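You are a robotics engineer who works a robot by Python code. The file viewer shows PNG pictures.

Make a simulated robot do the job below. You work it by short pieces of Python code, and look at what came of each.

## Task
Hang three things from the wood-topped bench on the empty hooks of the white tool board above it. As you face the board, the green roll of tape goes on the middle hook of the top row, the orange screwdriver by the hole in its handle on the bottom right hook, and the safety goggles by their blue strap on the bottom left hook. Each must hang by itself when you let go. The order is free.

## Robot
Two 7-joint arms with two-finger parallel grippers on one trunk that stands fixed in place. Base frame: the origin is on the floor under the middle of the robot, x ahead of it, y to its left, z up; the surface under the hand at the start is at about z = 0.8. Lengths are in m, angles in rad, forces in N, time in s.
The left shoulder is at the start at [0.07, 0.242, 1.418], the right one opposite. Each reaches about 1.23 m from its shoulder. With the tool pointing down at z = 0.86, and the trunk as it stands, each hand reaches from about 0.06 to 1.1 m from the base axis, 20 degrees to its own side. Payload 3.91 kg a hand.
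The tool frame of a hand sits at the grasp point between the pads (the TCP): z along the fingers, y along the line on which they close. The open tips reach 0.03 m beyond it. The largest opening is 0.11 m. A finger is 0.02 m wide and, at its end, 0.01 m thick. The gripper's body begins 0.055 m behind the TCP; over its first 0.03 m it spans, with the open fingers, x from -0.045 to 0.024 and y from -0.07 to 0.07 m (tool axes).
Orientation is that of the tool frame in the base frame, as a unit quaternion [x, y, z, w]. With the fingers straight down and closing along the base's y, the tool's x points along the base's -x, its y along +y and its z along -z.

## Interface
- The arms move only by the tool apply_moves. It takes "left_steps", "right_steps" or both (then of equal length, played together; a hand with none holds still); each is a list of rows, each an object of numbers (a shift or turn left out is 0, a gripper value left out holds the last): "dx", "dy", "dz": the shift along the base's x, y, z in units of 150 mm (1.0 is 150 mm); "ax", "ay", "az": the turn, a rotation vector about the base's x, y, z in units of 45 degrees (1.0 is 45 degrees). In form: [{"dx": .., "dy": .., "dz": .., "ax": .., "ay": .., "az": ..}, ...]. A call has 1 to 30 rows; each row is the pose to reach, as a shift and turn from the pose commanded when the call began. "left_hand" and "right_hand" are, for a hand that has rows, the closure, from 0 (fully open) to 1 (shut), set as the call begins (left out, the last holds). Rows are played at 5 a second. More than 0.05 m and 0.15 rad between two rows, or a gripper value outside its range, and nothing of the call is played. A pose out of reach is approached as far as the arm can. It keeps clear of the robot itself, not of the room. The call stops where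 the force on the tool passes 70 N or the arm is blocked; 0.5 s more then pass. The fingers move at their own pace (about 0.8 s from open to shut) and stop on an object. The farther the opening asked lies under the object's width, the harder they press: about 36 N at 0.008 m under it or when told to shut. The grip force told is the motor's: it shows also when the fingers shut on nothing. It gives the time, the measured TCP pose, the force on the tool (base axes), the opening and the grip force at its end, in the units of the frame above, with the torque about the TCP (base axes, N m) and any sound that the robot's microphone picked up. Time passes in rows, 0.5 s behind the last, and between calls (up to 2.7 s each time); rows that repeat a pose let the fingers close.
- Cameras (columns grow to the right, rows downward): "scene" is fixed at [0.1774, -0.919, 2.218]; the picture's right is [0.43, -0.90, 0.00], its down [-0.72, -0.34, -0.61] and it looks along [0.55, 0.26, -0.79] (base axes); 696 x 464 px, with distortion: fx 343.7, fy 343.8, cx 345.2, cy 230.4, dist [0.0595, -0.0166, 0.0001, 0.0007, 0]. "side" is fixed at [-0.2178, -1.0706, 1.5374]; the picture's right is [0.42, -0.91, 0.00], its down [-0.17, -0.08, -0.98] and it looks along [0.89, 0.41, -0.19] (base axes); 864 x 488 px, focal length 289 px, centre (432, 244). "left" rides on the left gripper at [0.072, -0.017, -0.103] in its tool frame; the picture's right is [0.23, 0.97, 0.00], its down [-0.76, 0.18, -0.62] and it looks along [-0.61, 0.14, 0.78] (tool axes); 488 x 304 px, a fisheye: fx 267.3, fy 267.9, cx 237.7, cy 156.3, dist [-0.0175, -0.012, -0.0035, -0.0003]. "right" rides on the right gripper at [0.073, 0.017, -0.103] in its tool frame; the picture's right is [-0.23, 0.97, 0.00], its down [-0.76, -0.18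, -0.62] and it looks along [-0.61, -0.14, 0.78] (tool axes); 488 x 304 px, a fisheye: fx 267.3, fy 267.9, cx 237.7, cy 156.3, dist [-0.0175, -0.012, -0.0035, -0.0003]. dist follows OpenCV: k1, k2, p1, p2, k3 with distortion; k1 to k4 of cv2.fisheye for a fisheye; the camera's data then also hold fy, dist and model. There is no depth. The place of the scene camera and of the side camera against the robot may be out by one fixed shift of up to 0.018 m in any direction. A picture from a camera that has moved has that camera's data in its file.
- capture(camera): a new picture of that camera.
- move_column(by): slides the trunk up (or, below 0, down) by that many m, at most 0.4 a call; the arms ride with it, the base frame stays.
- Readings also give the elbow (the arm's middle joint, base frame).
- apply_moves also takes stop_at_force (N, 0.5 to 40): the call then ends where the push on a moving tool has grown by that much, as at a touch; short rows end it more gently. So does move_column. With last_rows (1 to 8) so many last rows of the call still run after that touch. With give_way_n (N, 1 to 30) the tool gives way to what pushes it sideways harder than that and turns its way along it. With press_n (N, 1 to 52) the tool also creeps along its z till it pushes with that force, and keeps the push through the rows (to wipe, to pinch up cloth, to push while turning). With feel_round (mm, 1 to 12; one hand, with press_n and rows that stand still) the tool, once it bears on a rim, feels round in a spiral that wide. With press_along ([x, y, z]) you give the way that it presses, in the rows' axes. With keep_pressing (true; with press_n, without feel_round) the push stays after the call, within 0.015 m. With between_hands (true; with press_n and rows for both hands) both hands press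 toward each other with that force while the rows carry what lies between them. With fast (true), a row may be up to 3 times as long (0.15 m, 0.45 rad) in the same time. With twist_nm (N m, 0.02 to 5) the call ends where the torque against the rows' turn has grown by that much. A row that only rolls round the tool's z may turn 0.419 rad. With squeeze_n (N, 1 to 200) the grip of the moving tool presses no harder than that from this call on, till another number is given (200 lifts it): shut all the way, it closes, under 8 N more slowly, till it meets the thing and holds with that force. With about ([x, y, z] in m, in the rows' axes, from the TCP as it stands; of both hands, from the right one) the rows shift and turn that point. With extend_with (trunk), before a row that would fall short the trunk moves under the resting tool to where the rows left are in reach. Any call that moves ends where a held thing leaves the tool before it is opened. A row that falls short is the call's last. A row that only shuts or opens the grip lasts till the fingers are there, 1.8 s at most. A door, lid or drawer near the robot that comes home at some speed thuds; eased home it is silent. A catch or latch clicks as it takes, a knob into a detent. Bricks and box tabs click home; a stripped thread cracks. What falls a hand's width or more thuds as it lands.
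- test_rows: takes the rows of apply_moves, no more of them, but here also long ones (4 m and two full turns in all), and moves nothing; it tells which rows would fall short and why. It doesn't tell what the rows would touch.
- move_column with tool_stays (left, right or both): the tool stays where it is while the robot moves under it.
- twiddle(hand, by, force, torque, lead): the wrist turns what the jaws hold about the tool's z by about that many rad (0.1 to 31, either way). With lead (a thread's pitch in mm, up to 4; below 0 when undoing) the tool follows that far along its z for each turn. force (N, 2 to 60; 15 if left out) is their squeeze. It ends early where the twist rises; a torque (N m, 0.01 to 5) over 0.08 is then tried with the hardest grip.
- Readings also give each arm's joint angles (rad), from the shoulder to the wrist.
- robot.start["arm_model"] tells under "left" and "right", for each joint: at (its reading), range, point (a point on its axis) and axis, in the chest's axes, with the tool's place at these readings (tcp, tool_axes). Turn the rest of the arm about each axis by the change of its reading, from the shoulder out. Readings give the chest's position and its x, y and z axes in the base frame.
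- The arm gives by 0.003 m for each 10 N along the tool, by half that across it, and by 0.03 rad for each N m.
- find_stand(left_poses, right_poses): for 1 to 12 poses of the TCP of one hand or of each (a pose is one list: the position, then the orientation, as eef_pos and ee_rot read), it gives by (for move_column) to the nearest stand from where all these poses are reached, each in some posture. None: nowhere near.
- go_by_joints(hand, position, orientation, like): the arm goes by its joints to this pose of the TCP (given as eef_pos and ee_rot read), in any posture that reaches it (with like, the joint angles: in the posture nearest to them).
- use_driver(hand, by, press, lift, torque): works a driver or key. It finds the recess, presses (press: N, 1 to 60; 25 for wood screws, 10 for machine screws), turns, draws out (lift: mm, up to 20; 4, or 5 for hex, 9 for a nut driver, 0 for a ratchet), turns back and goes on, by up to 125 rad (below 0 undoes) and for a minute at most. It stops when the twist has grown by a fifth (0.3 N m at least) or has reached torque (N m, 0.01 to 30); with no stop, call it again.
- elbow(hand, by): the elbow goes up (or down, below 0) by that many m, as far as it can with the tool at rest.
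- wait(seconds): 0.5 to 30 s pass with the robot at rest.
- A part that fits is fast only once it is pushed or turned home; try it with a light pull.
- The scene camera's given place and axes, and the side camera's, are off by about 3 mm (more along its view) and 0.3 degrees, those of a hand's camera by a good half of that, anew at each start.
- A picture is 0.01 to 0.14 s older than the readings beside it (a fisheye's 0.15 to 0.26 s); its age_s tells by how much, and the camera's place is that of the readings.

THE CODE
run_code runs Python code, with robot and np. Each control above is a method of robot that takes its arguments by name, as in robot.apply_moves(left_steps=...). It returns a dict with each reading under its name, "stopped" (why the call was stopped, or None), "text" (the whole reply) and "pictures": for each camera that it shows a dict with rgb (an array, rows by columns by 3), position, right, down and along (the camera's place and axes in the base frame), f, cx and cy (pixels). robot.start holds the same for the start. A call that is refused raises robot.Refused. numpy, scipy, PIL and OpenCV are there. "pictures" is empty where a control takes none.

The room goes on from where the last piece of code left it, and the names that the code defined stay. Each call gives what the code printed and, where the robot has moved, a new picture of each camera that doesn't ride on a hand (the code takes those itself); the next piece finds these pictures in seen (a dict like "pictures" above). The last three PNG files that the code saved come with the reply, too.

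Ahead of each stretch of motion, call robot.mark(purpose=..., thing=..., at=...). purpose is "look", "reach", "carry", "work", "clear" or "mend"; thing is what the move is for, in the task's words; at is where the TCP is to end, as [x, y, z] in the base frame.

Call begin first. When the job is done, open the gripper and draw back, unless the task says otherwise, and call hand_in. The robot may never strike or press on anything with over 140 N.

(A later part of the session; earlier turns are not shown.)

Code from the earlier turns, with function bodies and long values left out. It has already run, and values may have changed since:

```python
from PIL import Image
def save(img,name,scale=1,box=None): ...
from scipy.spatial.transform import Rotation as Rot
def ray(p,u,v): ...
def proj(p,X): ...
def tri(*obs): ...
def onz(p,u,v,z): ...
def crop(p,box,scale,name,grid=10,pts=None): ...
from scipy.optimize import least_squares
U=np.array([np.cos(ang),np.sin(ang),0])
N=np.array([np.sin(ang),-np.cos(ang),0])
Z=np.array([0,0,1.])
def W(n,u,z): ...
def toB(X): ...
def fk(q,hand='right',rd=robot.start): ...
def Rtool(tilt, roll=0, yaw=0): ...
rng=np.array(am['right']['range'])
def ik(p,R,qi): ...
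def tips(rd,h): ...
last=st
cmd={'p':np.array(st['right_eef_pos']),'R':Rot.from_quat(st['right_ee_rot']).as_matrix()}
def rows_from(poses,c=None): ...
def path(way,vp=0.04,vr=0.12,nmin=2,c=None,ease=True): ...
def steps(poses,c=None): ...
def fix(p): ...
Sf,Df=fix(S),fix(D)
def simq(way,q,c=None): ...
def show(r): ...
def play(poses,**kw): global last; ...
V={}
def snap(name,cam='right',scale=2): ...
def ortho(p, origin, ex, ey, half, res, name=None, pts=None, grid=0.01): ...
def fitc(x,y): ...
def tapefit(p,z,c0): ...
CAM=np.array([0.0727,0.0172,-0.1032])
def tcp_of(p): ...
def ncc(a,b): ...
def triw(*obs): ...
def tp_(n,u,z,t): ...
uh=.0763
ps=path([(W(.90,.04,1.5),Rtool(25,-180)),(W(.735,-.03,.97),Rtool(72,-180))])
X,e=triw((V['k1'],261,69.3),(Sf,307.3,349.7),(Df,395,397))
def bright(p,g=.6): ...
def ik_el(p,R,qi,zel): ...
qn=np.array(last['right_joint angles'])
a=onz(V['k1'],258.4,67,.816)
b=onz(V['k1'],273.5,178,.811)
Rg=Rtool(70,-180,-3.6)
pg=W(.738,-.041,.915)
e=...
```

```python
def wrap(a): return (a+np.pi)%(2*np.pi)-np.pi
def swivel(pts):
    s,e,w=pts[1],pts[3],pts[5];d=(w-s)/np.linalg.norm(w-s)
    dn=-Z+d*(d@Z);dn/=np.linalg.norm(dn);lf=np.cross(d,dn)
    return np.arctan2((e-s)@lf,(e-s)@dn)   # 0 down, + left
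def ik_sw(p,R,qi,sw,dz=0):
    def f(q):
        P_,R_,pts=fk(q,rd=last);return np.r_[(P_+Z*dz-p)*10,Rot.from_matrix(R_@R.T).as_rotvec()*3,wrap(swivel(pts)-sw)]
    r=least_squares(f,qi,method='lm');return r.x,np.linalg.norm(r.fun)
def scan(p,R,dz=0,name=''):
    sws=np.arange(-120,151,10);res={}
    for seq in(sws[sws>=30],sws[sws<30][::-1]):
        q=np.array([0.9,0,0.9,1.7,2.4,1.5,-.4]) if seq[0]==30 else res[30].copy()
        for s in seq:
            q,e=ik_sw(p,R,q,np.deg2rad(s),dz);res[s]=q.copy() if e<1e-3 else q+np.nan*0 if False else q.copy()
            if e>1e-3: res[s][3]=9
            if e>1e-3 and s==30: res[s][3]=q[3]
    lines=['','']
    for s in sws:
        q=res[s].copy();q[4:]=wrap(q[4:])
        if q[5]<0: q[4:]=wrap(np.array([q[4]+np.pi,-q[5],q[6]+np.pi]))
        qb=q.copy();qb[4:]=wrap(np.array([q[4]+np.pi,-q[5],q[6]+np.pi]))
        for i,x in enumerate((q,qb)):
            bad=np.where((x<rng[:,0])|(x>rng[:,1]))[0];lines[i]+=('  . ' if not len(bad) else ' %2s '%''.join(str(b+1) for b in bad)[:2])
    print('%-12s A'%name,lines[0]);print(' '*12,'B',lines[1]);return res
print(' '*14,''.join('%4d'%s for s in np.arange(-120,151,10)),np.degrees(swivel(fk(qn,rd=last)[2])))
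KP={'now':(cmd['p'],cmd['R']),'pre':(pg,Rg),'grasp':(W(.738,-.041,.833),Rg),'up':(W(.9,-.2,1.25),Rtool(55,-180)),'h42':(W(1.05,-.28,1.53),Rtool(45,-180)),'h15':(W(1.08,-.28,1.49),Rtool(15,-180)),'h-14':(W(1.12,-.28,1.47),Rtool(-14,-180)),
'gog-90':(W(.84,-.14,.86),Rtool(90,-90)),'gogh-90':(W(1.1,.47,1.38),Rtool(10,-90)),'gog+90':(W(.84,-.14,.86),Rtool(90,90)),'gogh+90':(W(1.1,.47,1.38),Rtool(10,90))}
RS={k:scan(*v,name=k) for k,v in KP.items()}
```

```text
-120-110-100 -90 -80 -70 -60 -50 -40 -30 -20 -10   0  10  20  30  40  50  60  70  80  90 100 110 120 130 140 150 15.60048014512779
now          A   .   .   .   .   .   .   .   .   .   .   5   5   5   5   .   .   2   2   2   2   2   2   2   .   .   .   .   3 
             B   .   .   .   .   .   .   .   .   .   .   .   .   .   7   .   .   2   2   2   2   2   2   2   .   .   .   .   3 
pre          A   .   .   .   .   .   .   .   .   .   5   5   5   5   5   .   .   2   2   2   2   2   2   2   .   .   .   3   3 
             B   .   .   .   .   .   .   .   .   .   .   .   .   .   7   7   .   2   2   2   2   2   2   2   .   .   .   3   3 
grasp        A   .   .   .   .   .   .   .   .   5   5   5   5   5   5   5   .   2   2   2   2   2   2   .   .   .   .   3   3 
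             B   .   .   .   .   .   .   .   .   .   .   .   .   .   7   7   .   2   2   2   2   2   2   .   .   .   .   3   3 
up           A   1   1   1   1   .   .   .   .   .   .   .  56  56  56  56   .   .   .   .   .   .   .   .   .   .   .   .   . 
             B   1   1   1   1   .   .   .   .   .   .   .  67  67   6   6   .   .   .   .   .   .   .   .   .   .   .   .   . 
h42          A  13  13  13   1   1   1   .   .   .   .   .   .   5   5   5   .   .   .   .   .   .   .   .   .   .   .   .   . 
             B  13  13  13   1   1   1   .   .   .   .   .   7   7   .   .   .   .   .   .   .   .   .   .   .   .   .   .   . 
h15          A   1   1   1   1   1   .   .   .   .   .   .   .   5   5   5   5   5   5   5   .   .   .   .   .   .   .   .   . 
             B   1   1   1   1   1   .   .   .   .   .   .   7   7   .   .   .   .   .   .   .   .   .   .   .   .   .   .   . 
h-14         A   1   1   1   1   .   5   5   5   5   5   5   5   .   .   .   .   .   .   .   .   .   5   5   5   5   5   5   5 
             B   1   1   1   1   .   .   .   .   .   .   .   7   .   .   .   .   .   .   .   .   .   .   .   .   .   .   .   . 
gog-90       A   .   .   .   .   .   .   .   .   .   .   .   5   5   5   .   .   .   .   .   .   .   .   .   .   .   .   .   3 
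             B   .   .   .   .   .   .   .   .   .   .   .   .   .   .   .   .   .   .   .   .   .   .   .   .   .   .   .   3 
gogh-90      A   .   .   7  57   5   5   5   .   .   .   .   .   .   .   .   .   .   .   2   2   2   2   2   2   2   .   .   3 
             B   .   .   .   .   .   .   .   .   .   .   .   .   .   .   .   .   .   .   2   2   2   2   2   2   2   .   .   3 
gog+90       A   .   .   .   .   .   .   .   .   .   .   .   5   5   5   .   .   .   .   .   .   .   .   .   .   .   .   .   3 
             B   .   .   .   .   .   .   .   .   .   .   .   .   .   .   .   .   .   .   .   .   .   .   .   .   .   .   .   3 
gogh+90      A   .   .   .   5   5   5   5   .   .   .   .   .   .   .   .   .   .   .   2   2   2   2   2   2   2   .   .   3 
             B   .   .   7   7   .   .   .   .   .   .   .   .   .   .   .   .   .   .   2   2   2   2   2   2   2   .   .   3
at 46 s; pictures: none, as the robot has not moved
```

```python
def brB(q):
    q=q.copy();q[4:]=wrap(q[4:])
    if q[5]>0: q[4:]=wrap(np.array([q[4]+np.pi,-q[5],q[6]+np.pi]))
    return q
for k in RS: print(k,brB(RS[k][-40]).round(2),toB(fk(RS[k][-40],rd=last)[2][3]).round(2))
qB=brB(RS['pre'][-40])
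for s in np.linspace(0,1,11):
    P_,R_,pts=fk(qn+(qB-qn)*s,rd=last);print(round(s,1),toB(P_).round(3),toB(P_+R_@CAM).round(2),toB(pts[3]).round(2))
```

```text
now [-0.2   0.59  0.29  2.26  0.39 -1.84 -2.29] [ 0.4  -0.38  0.98]
pre [-0.28  0.51  0.26  2.14  0.31 -1.68 -2.28] [ 0.34 -0.39  0.96]
grasp [-0.31  0.47  0.21  2.02  0.25 -1.52 -2.3 ] [ 0.31 -0.38  0.95]
up [-0.15  0.85  0.75  2.11  0.64 -1.83 -2.58] [ 0.5  -0.44  1.08]
h42 [ 0.25  1.27  0.62  1.67  0.78 -1.75 -2.73] [ 0.63 -0.45  1.29]
h15 [-0.01  1.09  0.79  1.8   0.48 -1.19 -2.69] [ 0.58 -0.46  1.2 ]
h-14 [-0.03  0.98  0.72  1.72  0.01 -0.59 -2.42] [ 0.56 -0.44  1.14]
gog-90 [-0.17  0.57  0.42  1.75  0.6  -1.79 -1.04] [ 0.4  -0.37  0.97]
gogh-90 [ 1.11  0.4  -0.59  1.15 -0.42 -1.25 -0.54] [0.69 0.06 1.22]
gog+90 [-0.17  0.57  0.42  1.75  0.6  -1.79  2.1 ] [ 0.4  -0.37  0.97]
gogh+90 [ 1.11  0.4  -0.59  1.15 -0.42 -1.25  2.6 ] [0.69 0.06 1.22]
0.0 [ 0.733 -0.033  1.028] [ 0.76 -0.05  1.15] [0.27 0.01 0.9 ]
0.1 [ 0.79  -0.096  1.069] [ 0.78 -0.06  1.19] [ 0.27 -0.03  0.89]
0.2 [ 0.826 -0.133  1.142] [ 0.78 -0.04  1.22] [ 0.28 -0.07  0.88]
0.3 [ 0.84  -0.125  1.222] [ 0.78 -0.01  1.23] [ 0.29 -0.12  0.88]
0.4 [ 0.837 -0.071  1.28 ] [0.78 0.02 1.21] [ 0.29 -0.16  0.88]
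0.5 [0.822 0.009 1.291] [0.78 0.03 1.17] [ 0.3  -0.2   0.89]
0.6 [0.804 0.086 1.246] [0.78 0.03 1.13] [ 0.31 -0.24  0.9 ]
0.7 [0.786 0.127 1.156] [0.78 0.01 1.1 ] [ 0.32 -0.28  0.91]
0.8 [0.77  0.116 1.051] [ 0.78 -0.01  1.07] [ 0.32 -0.32  0.92]
0.9 [0.756 0.053 0.962] [ 0.78 -0.03  1.05] [ 0.33 -0.35  0.94]
1.0 [ 0.738 -0.041  0.915] [ 0.77 -0.06  1.04] [ 0.34 -0.39  0.96]
at 46 s; pictures: none, as the robot has not moved
```

```python
qB=brB(RS['pre'][-50]);print(qB)
try:
    r=robot.go_by_joints(hand='right',position=pg.tolist(),orientation=Rot.from_matrix(Rg).as_quat().tolist(),like=qB.tolist())
    cmd['p'],cmd['R']=pg,Rg;last=r;show(r)
    snap('k2')
except robot.Refused as e: print('refused',e)
```

```text
[-0.3228  0.6543  0.1851  2.1377  0.3976 -1.6224 -2.1363]
t 52.1 stopped None pos [ 0.7378 -0.0409  0.9156] err mm [-0.2  0.1  0.6] rot err [ 0.003  -0.002  -0.0045]
  F [0.4 0.2 0.1] T [-0.01 -0.04 -0.02] w 0.0664 g 0.1 q [-0.344, 0.665, 0.192, 2.166, 0.401, -1.623, -2.115] elbow [ 0.38 -0.44  1.01] chest [0.0094, -0.0059, 1.4196]
k2 cam in tool [ 0.0727  0.0159 -0.1041] [-0.6066 -0.1404  0.7825] [-0.2272  0.9738 -0.0014]
at 52 s; pictures: scene, side, k2.png
```

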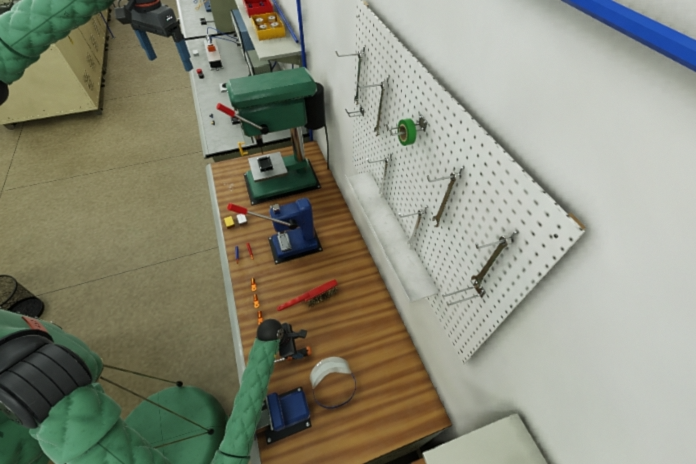

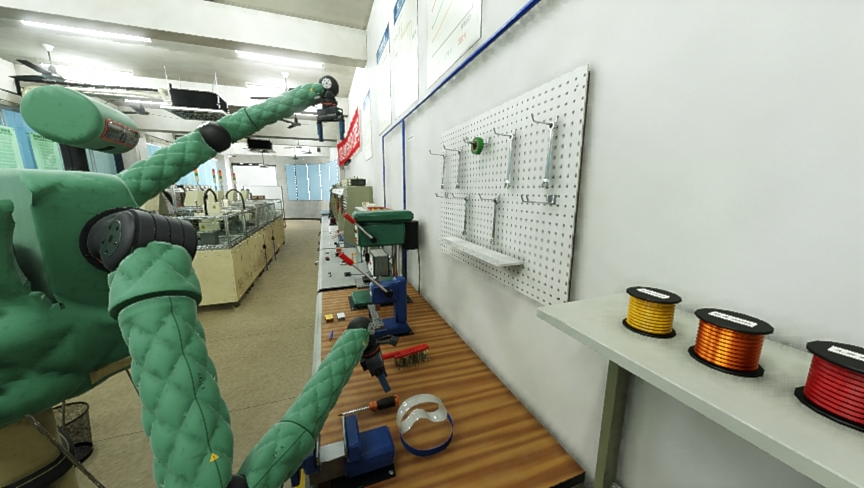

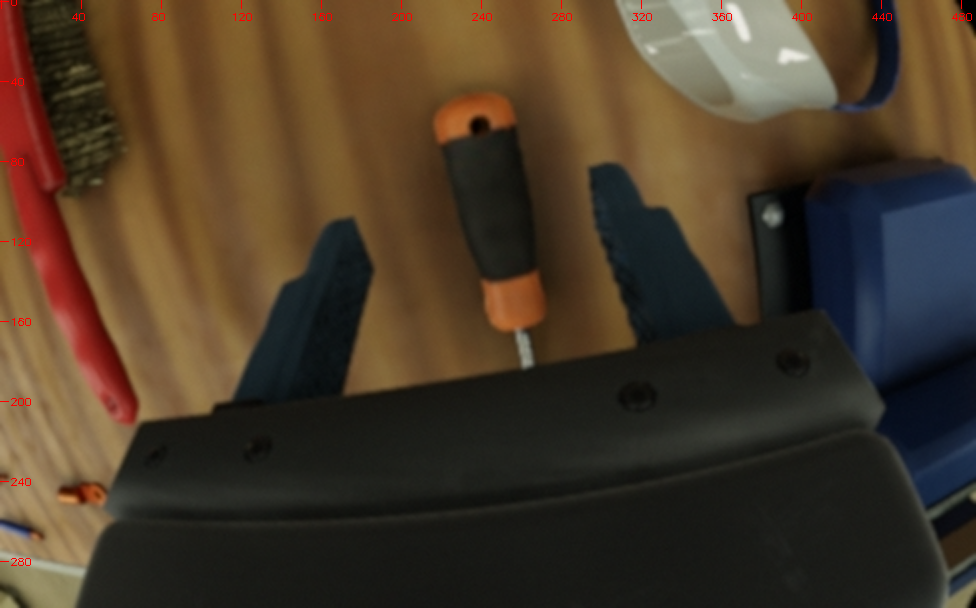

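```python
print(toB(V['k2']['position']))
X,e=triw((V['k1'],261,69.3),(V['k2'],239.5,62.3),(Sf,307.3,349.7),(Df,395,397));print(toB(X),e)
ya=np.deg2rad(-3.53);AX=W(np.cos(ya),np.sin(ya),0.03);AX/=np.linalg.norm(AX);LT=W(np.sin(ya),-np.cos(ya),0)
O=W(.7773,-.0429,.816)
a=ortho(bright(V['k2'],.5),O-AX*.03,LT,AX,(.025,.055),.000125,grid=.005)[3]
b=ortho(bright(V['k1'],.5),O-AX*.03,LT,AX,(.025,.055),.000125,grid=.005)[3]
vd=O-Df['position'];vd-=AX*(vd@AX);vd/=np.linalg.norm(vd);lt=np.cross(vd,AX);print('side view dir',toB(vd))
c_=ortho(bright(Df,.7),O-AX*.03,lt,AX,(.025,.055),.000125,grid=.005)[3]
Image.fromarray(np.hstack([a,b,c_])).save('b.png')
crop(bright(V['k2'],.5),(210,40,265,85),18,'a.png',10)
```

```text
[ 0.7691 -0.0593  1.0383]
[ 0.7776 -0.0456  0.8273] [ 0.1 -0.2 -0.1  0.3  0.1  0.6  0.5 -0.2]
side view dir [ 0.0666  0.772  -0.6321]
at 52 s; pictures: b.png, a.png
```

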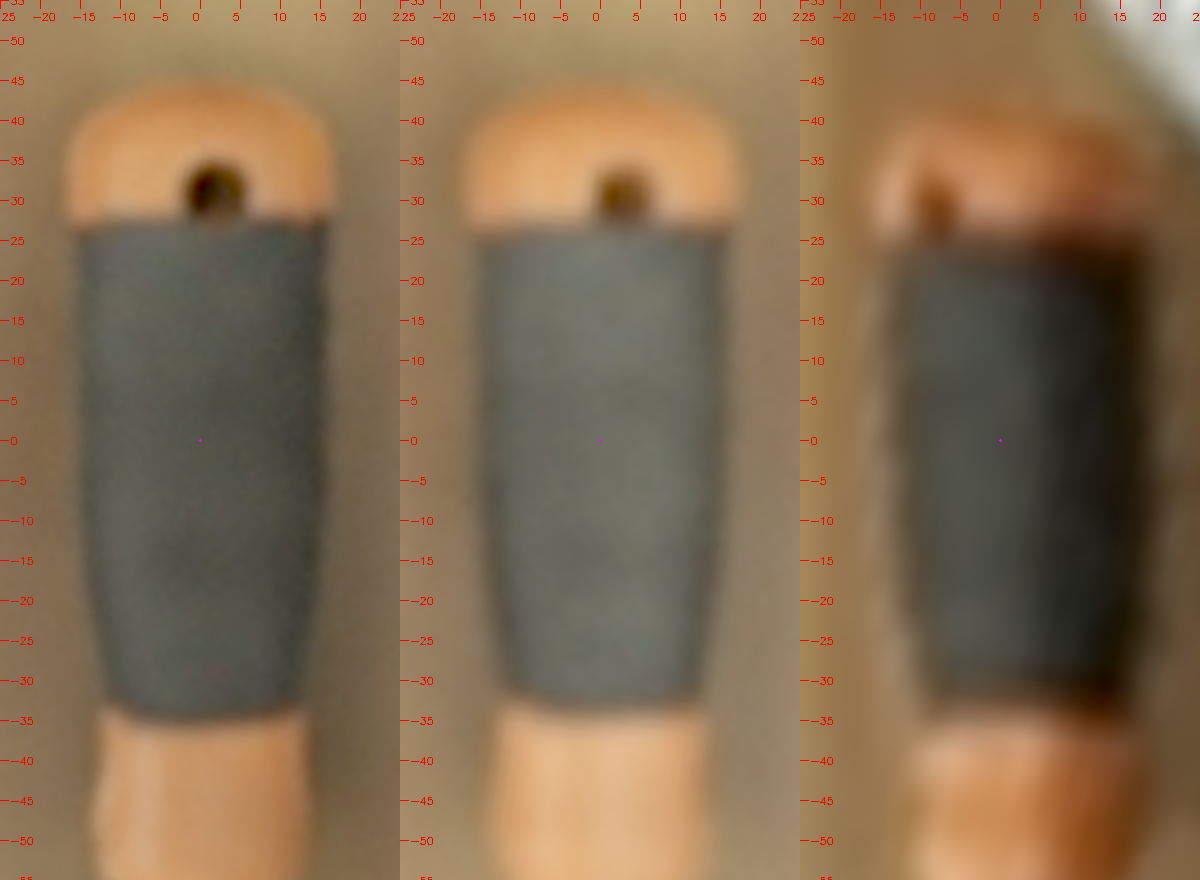

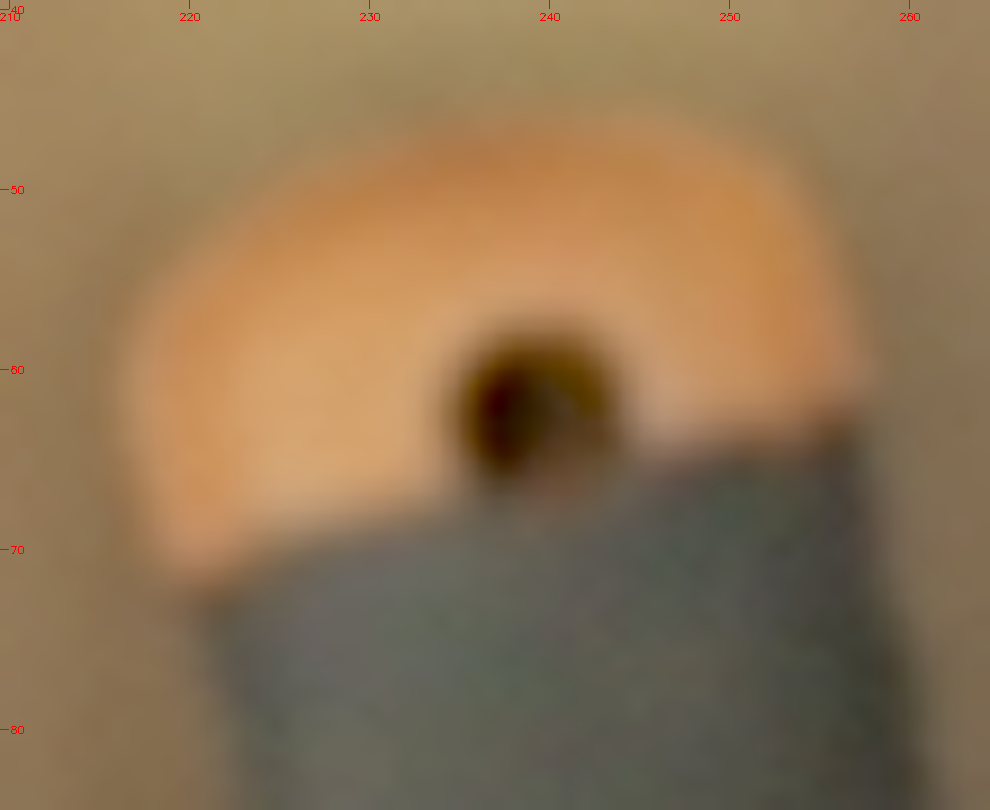

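```python
def ok(ps):
    t=robot.test_rows(right_steps=rows_from(ps))['text'];print(steps(ps),t);assert t.startswith('every row')
    return ps
r=play(ok(path([(W(.742,-.0408,.8325),Rg)],vp=.016)))
snap('k3',scale=0)
print(toB(V['k3']['position']))
X,e=triw((V['k1'],261,69.3),(V['k2'],239.5,62.3),(Sf,307.3,349.7),(Df,395,397))
crop(bright(V['k3'],.55),(150,30,340,200),5,'a.png',10,proj(V['k3'],X))
```

```text
(8, np.float64(0.013629893550277597), 3.8270737664913443e-17) every row is in reach
t 54.3 stopped None pos [ 0.7418 -0.0435  0.8326] err mm [-0.2 -2.7  0.1] rot err [-0.001   0.0011 -0.0007]
  F [-0.5 -0.1  0.2] T [ 0.    0.01 -0.02] w 0.0664 g 0.0 q [-0.353, 0.621, 0.127, 2.037, 0.332, -1.475, -2.131] elbow [ 0.36 -0.43  1.  ] chest [0.0092, -0.0059, 1.42]
  > right joints allow a turn about the tool's z of: [2.269, -1.571]
k3 cam in tool [ 0.0723  0.017  -0.1035] [-0.6063 -0.1439  0.7822] [-0.2278  0.9737  0.0026]
[ 0.7734 -0.0624  0.9546]
at 54 s; pictures: scene, side, a.png
```

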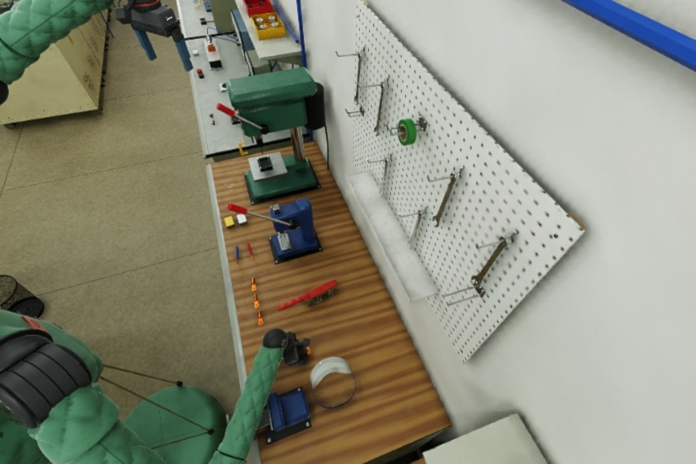

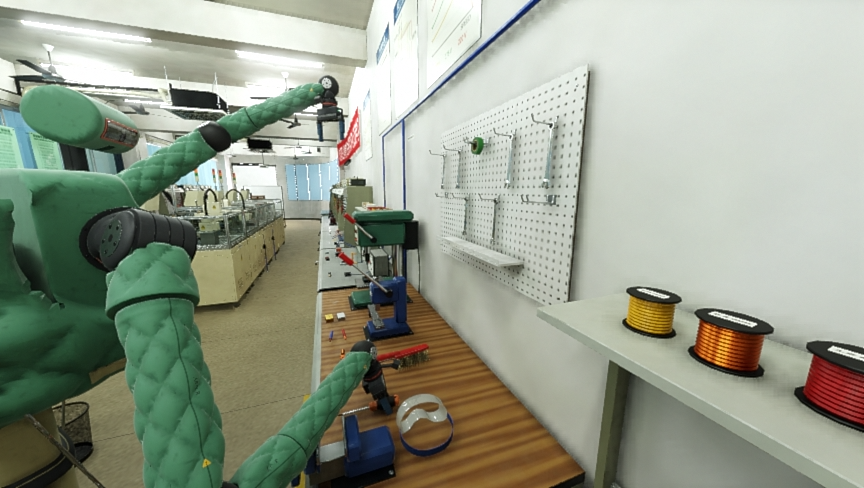

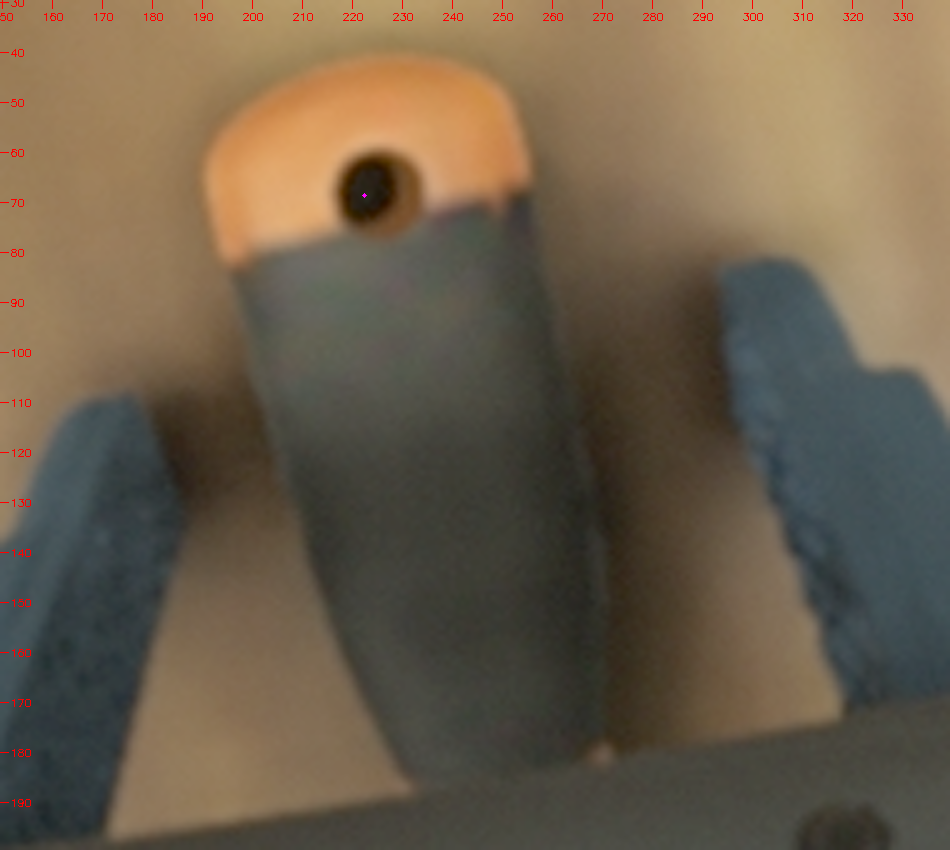

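```python
ks=[k for k in V if 'fy' in V[k] and V[k].get('model')=='fisheye']
camT=dict(V['k3']);camT['position']=np.mean([(V[k]['position']-V[k]['tcp'])@V[k]['R'] for k in ks],0)
M=np.mean([np.stack([V[k][a]@V[k]['R'] for a in('right','down','along')],1) for k in ks],0);M=Rot.from_matrix(M).as_matrix()
camT['right'],camT['down'],camT['along']=M.T;print(camT['position'],M.T)
CAM=camT['position']
def toolpose(p):
    R=np.stack([p['right'],p['down'],p['along']],1)@M.T;R=Rot.from_matrix(R).as_matrix();return p['position']-R@CAM,R
def inT(p):
    q=dict(camT);q['rgb']=p['rgb'];return q
axT=AX@Rg;print(axT)
_=ortho(bright(inT(V['k3']),.5),np.array([0.0025,0,.0185]),np.array([0,1.,0]),axT,(.045,.05),.0001,'a.png',grid=.005)
```

```text
[ 0.0727  0.0168 -0.1041] [[-0.228   0.9737 -0.0007]
 [-0.7615 -0.1787 -0.623 ]
 [-0.6067 -0.1415  0.7822]]
[ 0.9495 -0.0012  0.3137]
at 54 s; pictures: a.png
```

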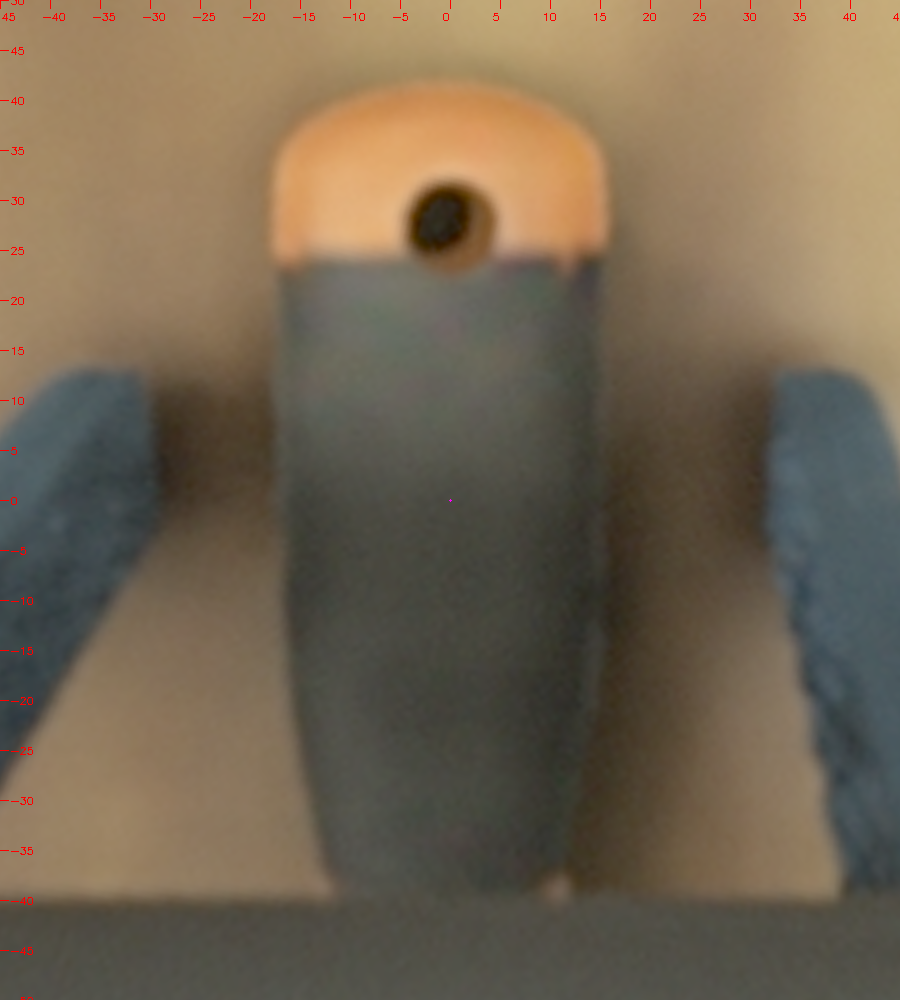

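```python
r=play([(cmd['p']+U*.001,cmd['R'])],right_hand=1.0)
snap('k4',scale=0)
robot.mark(purpose='carry',thing='orange screwdriver',at=W(1.05,-.28,1.52).tolist())
r=play(ok(path([(W(.75,-.045,.92),Rg)],vp=.022)))
snap('k5',scale=0)
Image.fromarray(np.hstack([ortho(bright(inT(V[k]),.5),np.array([0.0025,0,.0185]),np.array([0,1.,0]),axT,(.03,.05),.0001,grid=.005)[3] for k in('k4','k5')])).save('a.png')
# the bottom right hook
for k in('t8','t10','t11'): print(k,proj(V[k],[W(1.09,-.295,1.505),W(1.09,-.273,1.505)]))
crop(Sf,(430,275,495,315),16,'b.png',10)
crop(V['t8'],(425,65,485,130),12,'c.png',10)
```

```text
t 55.3 stopped None pos [ 0.7436 -0.0408  0.8329] err mm [ 1.6 -1.   0.4] rot err [ 0.002   0.0043 -0.0002]
  F [-1.4 -0.1 -0.9] T [-0.01 -0.06  0.  ] w 0.0328 g 35.8 q [-0.347, 0.623, 0.126, 2.035, 0.333, -1.478, -2.131] elbow [ 0.36 -0.43  1.  ] chest [0.0094, -0.006, 1.42]
  > right joints allow a turn about the tool's z of: [2.269, -1.571]
k4 cam in tool [ 0.0723  0.0179 -0.1043] [-0.6052 -0.14    0.7838] [-0.2268  0.9739 -0.0012]
(7, np.float64(0.017394998260239866), 0.0) every row is in reach
t 57.2 stopped None pos [ 0.7505 -0.0449  0.9227] err mm [0.5 0.1 2.7] rot err [ 0.002   0.0043 -0.0002]
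  F [-1.2  0.6 -0.7] T [-0.   -0.06  0.  ] w 0.0328 g 36.0 q [-0.335, 0.681, 0.206, 2.152, 0.426, -1.625, -2.126] elbow [ 0.39 -0.44  1.02] chest [0.0094, -0.0063, 1.4199]
  > right joints allow a turn about the tool's z of: [2.618, -1.396]
k5 cam in tool [ 0.0712  0.0171 -0.1035] [-0.6061 -0.1404  0.7829] [-0.2274  0.9738 -0.0014]
t8 [[466.3808 116.6537]
 [458.8405 118.0778]]
t10 [[524.174  214.2532]
 [517.9077 219.0271]]
t11 [[497.2809 164.646 ]
 [490.1818 167.4466]]
at 57 s; pictures: scene, side, a.png, b.png, c.png
```

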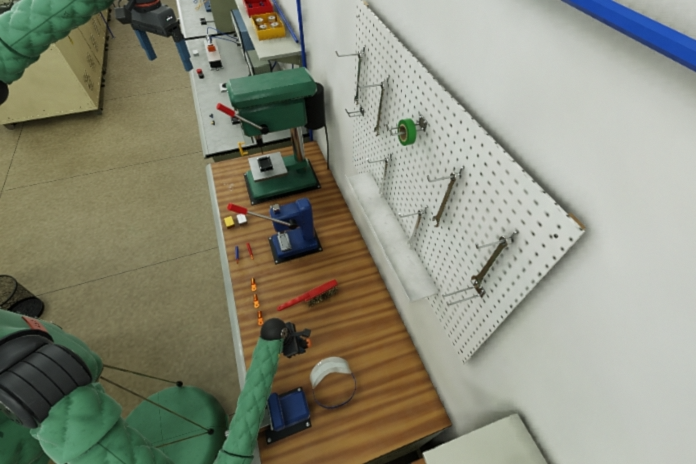

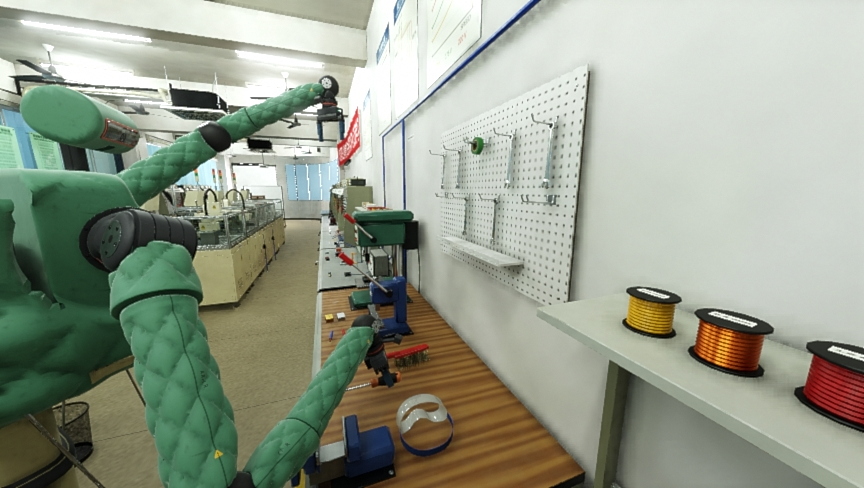

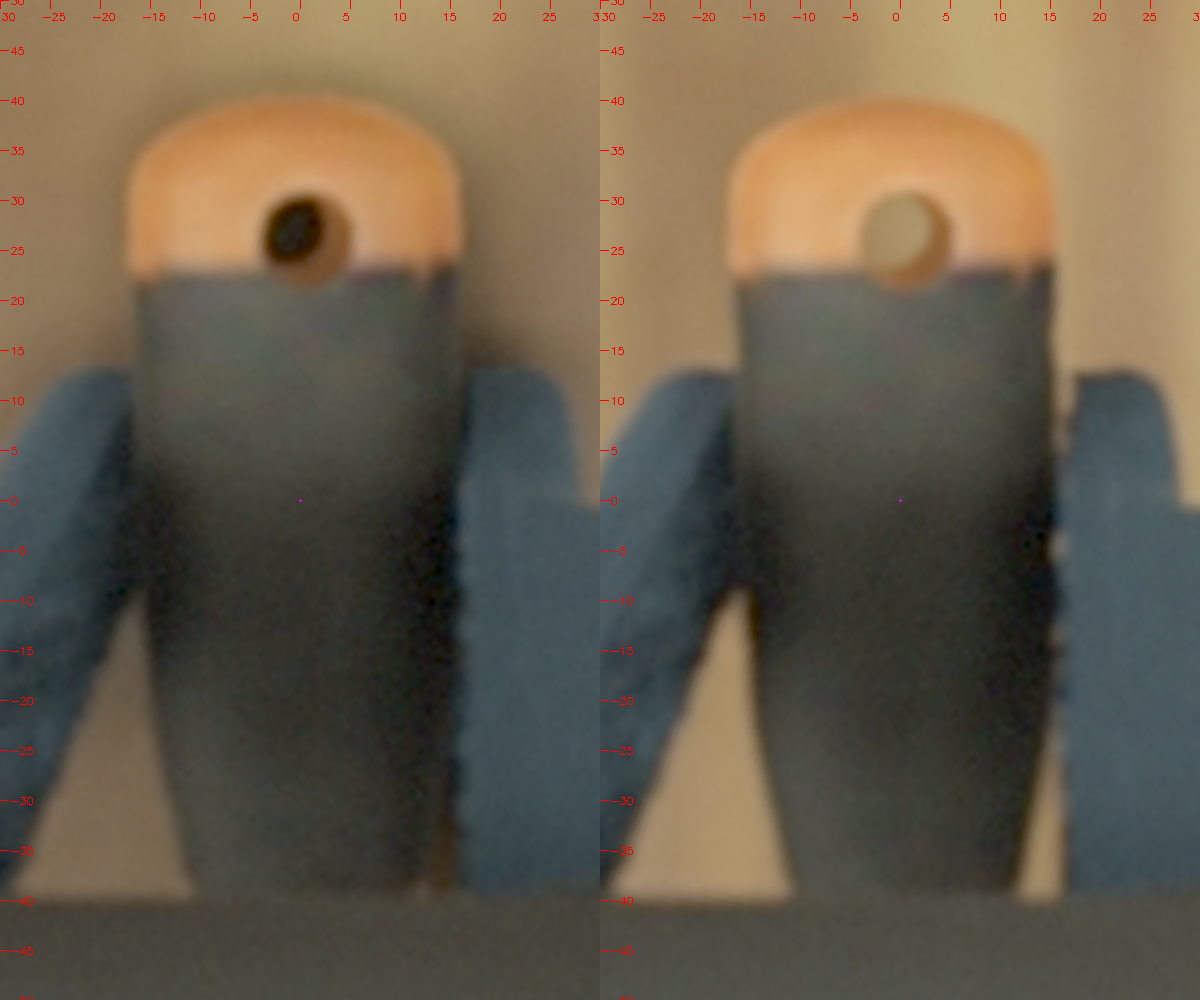

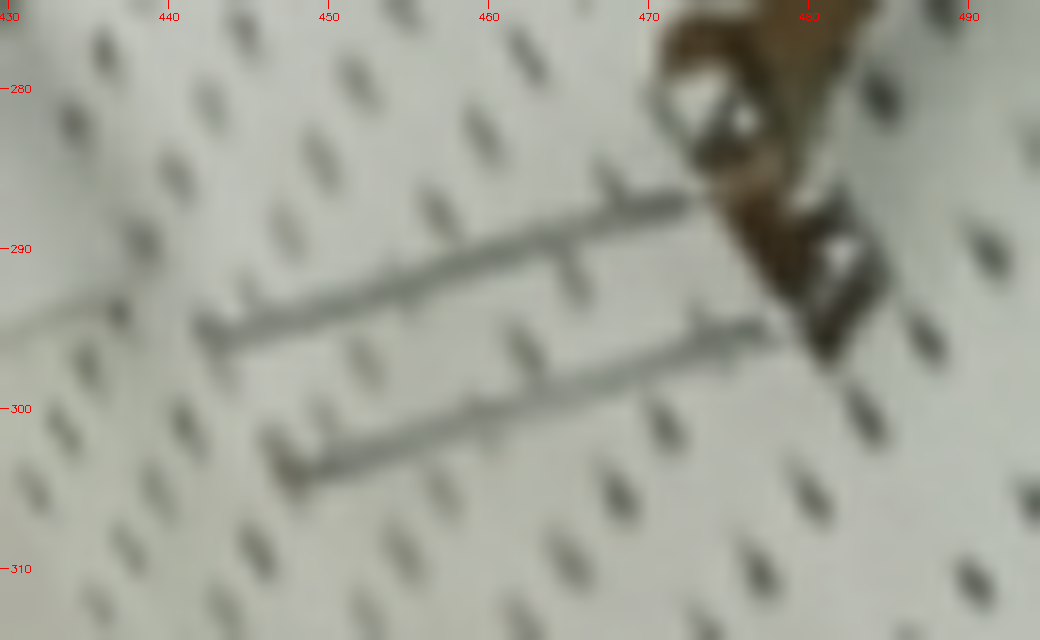

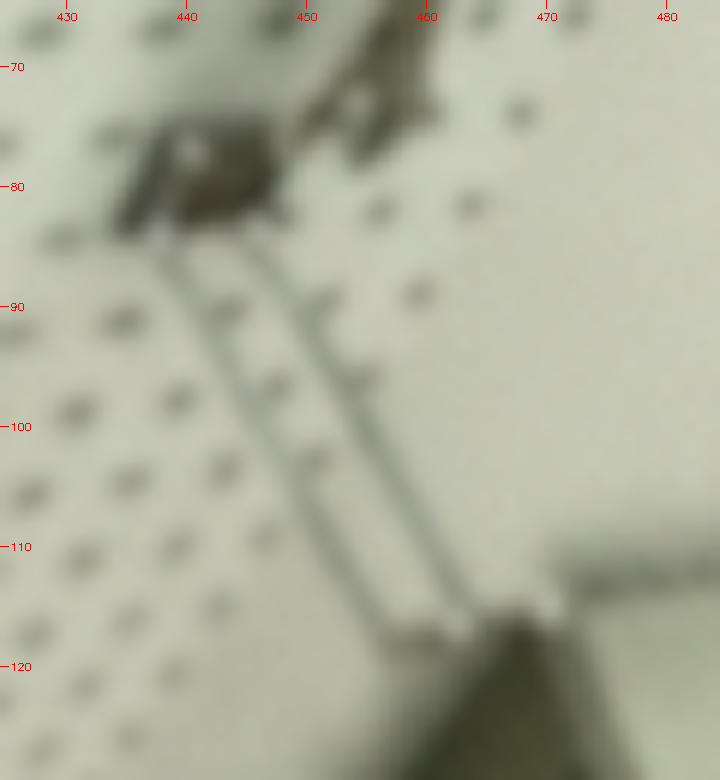

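```python
OT=np.array([0.0025,0,.0185]);YT=np.array([0,1.,0])
def bore(near,far):
    out=[]
    for (y,a),s in((near,-1),(far,1)):
        X=OT+YT*y/1000+axT*a/1000;d=X-CAM;d/=np.linalg.norm(d);out.append(X+s*.0163*d)
    b=out[1]-out[0];b/=np.linalg.norm(b);a=axT-b*(axT@b);a/=np.linalg.norm(a)
    return (out[0]+out[1])/2,np.stack([a,np.cross(b,a),b],1)
hT,FT=bore((.8,26.0),(-1.2,27.2));print(hT,FT,np.degrees(np.arcsin(axT@FT[:,2])))
def sd_(n,u,z,t,s=0.0,yaw=0):
    # point s m along the bore from its middle (far mouth: +0.0163) at n,u,z, bore tilted t degrees down
    R=Rtool(t,-180,yaw)@FT.T;return (W(n,u,z)-R@(hT+s*FT[:,2]),R)
ps=ok(path([sd_(.87,-.16,1.25,68),sd_(1.005,-.28,1.548,46,.0163)],vp=.034))
r=play(ps)
snap('k6')
snap('s6','scene',0);snap('d6','side',0)
crop(V['k6'],(180,0,290,90),10,'a.png',10)
```

```text
[ 0.0278 -0.0003  0.0269] [[ 0.9571 -0.0558 -0.2844]
 [ 0.0034  0.9834 -0.1815]
 [ 0.2899  0.1728  0.9413]] 1.4567608147965658
(23, np.float64(0.03364838914168065), 0.03746082252811189) every row is in reach
t 62.7 stopped None pos [ 0.9578 -0.2776  1.5478] err mm [ 1.  -0.4 -0.6] rot err [0.0007 0.0038 0.0007]
  F [-0.2 -0.9 -1.1] T [0.   0.   0.01] w 0.0328 g 36.0 q [-0.241, 1.237, 1.047, 2.023, 0.597, -1.716, -2.609] elbow [ 0.57 -0.51  1.27] chest [0.011, -0.0078, 1.4188]
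  > right joints allow a turn about the tool's z of: [6.283, -0.524]
k6 cam in tool [ 0.0722  0.017  -0.1047] [-0.6049 -0.1414  0.7837] [-0.226   0.9741  0.0013]
at 63 s; pictures: scene, side, k6.png, a.png
```

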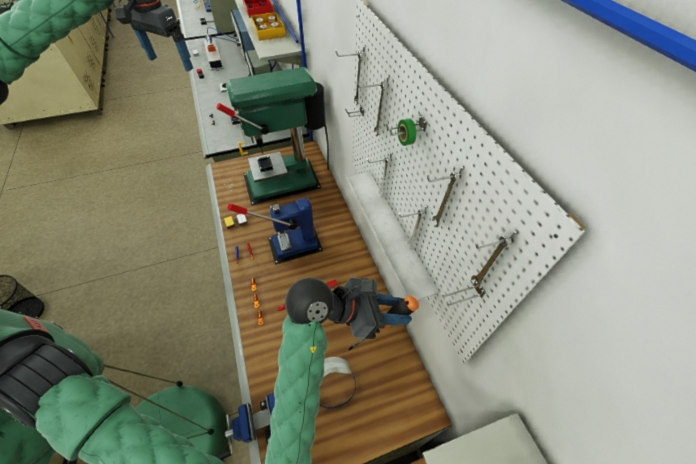

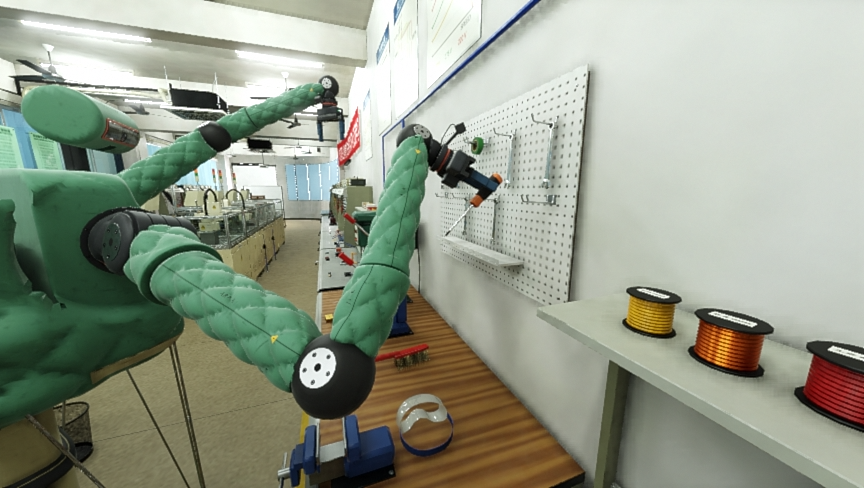

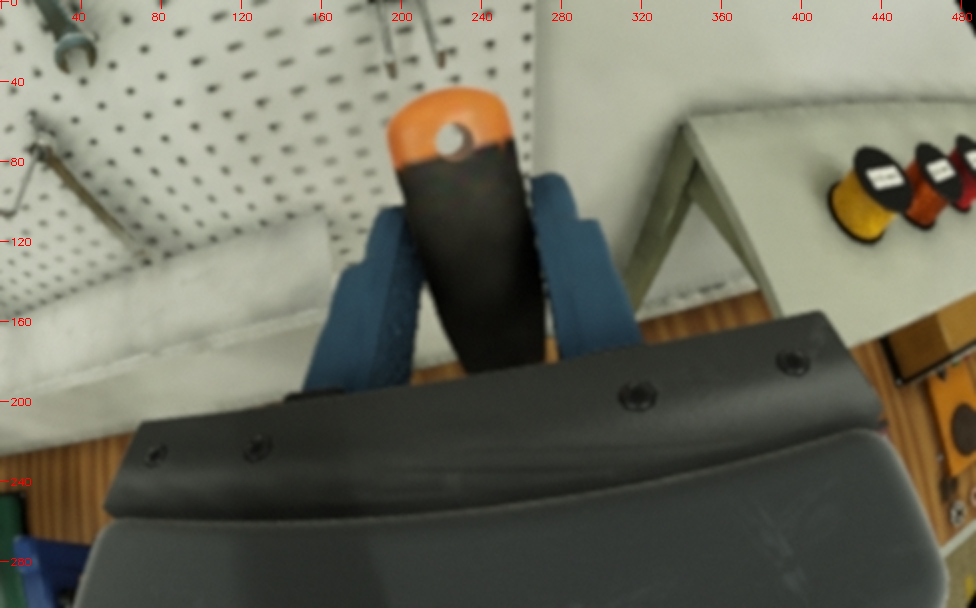

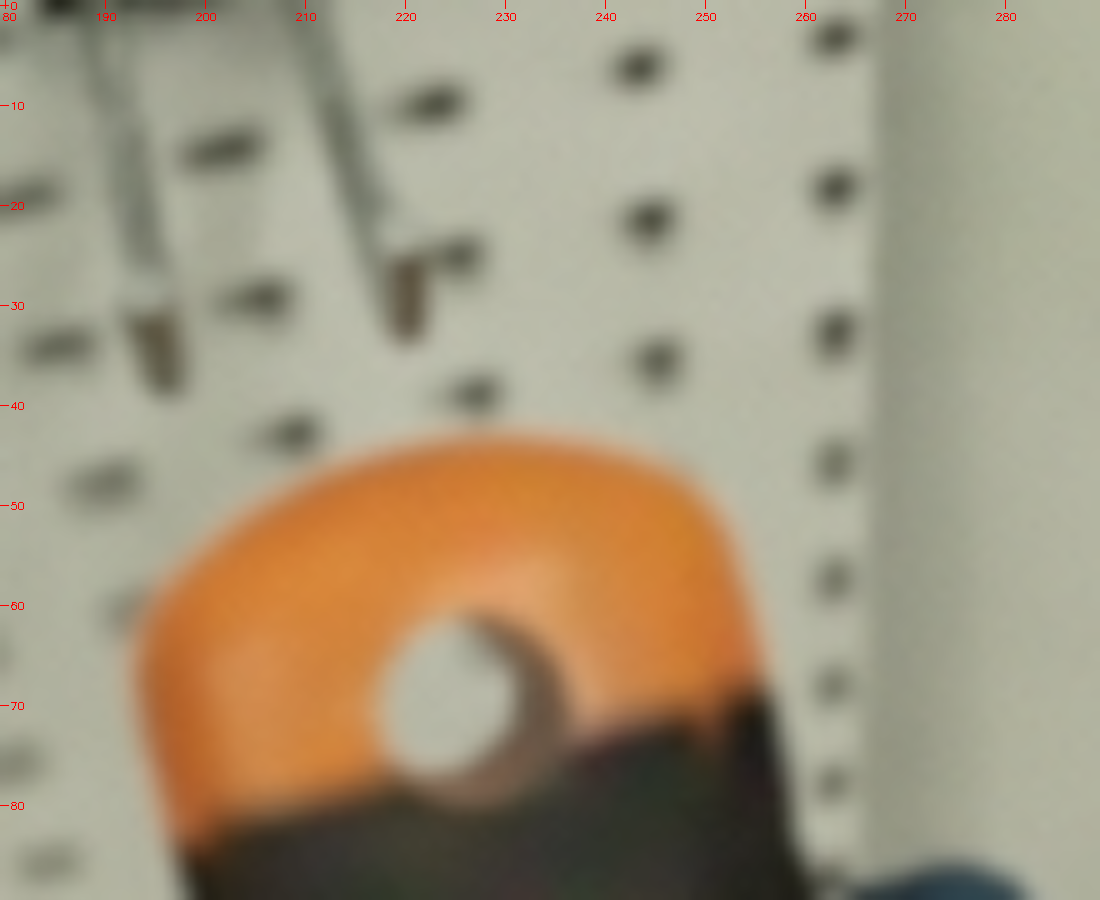

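```python
OB={'Lb':[(V['k6'],196,37),(V['t8'],457,118.5,.5),(Sf,443,295.5),(Df,522.6+.3,200.8-.6)],
'Rb':[(V['k6'],220,32),(V['t8'],464,116.5,.5),(Sf,447.8,304),(Df,527.7+.3,201-.6)],
'Lt':[(V['k6'],194.2,29),(V['t8'],462.5,117,.5),(Sf,442,293.5),(Df,520.6+.3,194-.6)],
'Rt':[(V['k6'],220.5,23.3),(V['t8'],470.3,115,.5),(Sf,446.5,301.5),(Df,525.7+.3,194-.6)],
'Rr':[(V['t8'],443.5,83.5,.5),(Sf,479.5,294.5),(Df,552+.3,203-.6)]}
H2={}
for k,o in OB.items():
    H2[k],e=triw(*o);print(k,toB(H2[k]),e)
for s in 'LR':
    d=toB(H2[s+'t']-H2[s+'b']);print(np.linalg.norm(d),np.degrees(np.arctan2(d[2],-d[0])))
def sdview(k): return ortho(bright(inT(V[k]),.8),OT+axT*.026,YT,axT,(.03,.02),.00005,grid=.002)[3]
Image.fromarray(sdview('k6')).save('a.png')
P_,R_=toolpose(V['k6']);pts=np.array([P_+R_@(hT+FT@np.array(x)) for x in[(0,0,0),(0,0,.0163),(0,0,-.0163),(.014,0,0),(-.088,0,0),(-.186,0,0)]])
crop(V['d6'],(435,160,565,245),9,'b.png',10,proj(V['d6'],np.r_[pts,np.array(list(H2.values()))]))
crop(V['s6'],(340,275,490,360),8,'c.png',10,proj(V['s6'],np.r_[pts,np.array(list(H2.values()))]))
```

```text
Lb [ 1.0914 -0.2681  1.5041] [ 0.3  0.1 -0.2 -0.3 -0.6 -0.8  0.5 -0. ]
Rb [ 1.091  -0.2901  1.5039] [ 0.2  0.   0.1  0.2 -0.5 -0.7  0.7  0.2]
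Lt [ 1.0834 -0.2686  1.5205] [ 0.3 -0.2 -0.1 -0.1 -1.1 -0.9  0.5  0.6]
Rt [ 1.0824 -0.2907  1.5211] [ 0.  -0.3  0.1  0.3 -0.7 -0.2  0.5  0.5]
Rr [ 1.1725 -0.2917  1.4974] [ 0.6 -0.1 -0.9 -0.5  1.2  0.2]
0.018229531318111905 64.00494433136816
0.019293749978489694 63.31177643201233
at 63 s; pictures: a.png, b.png, c.png
```

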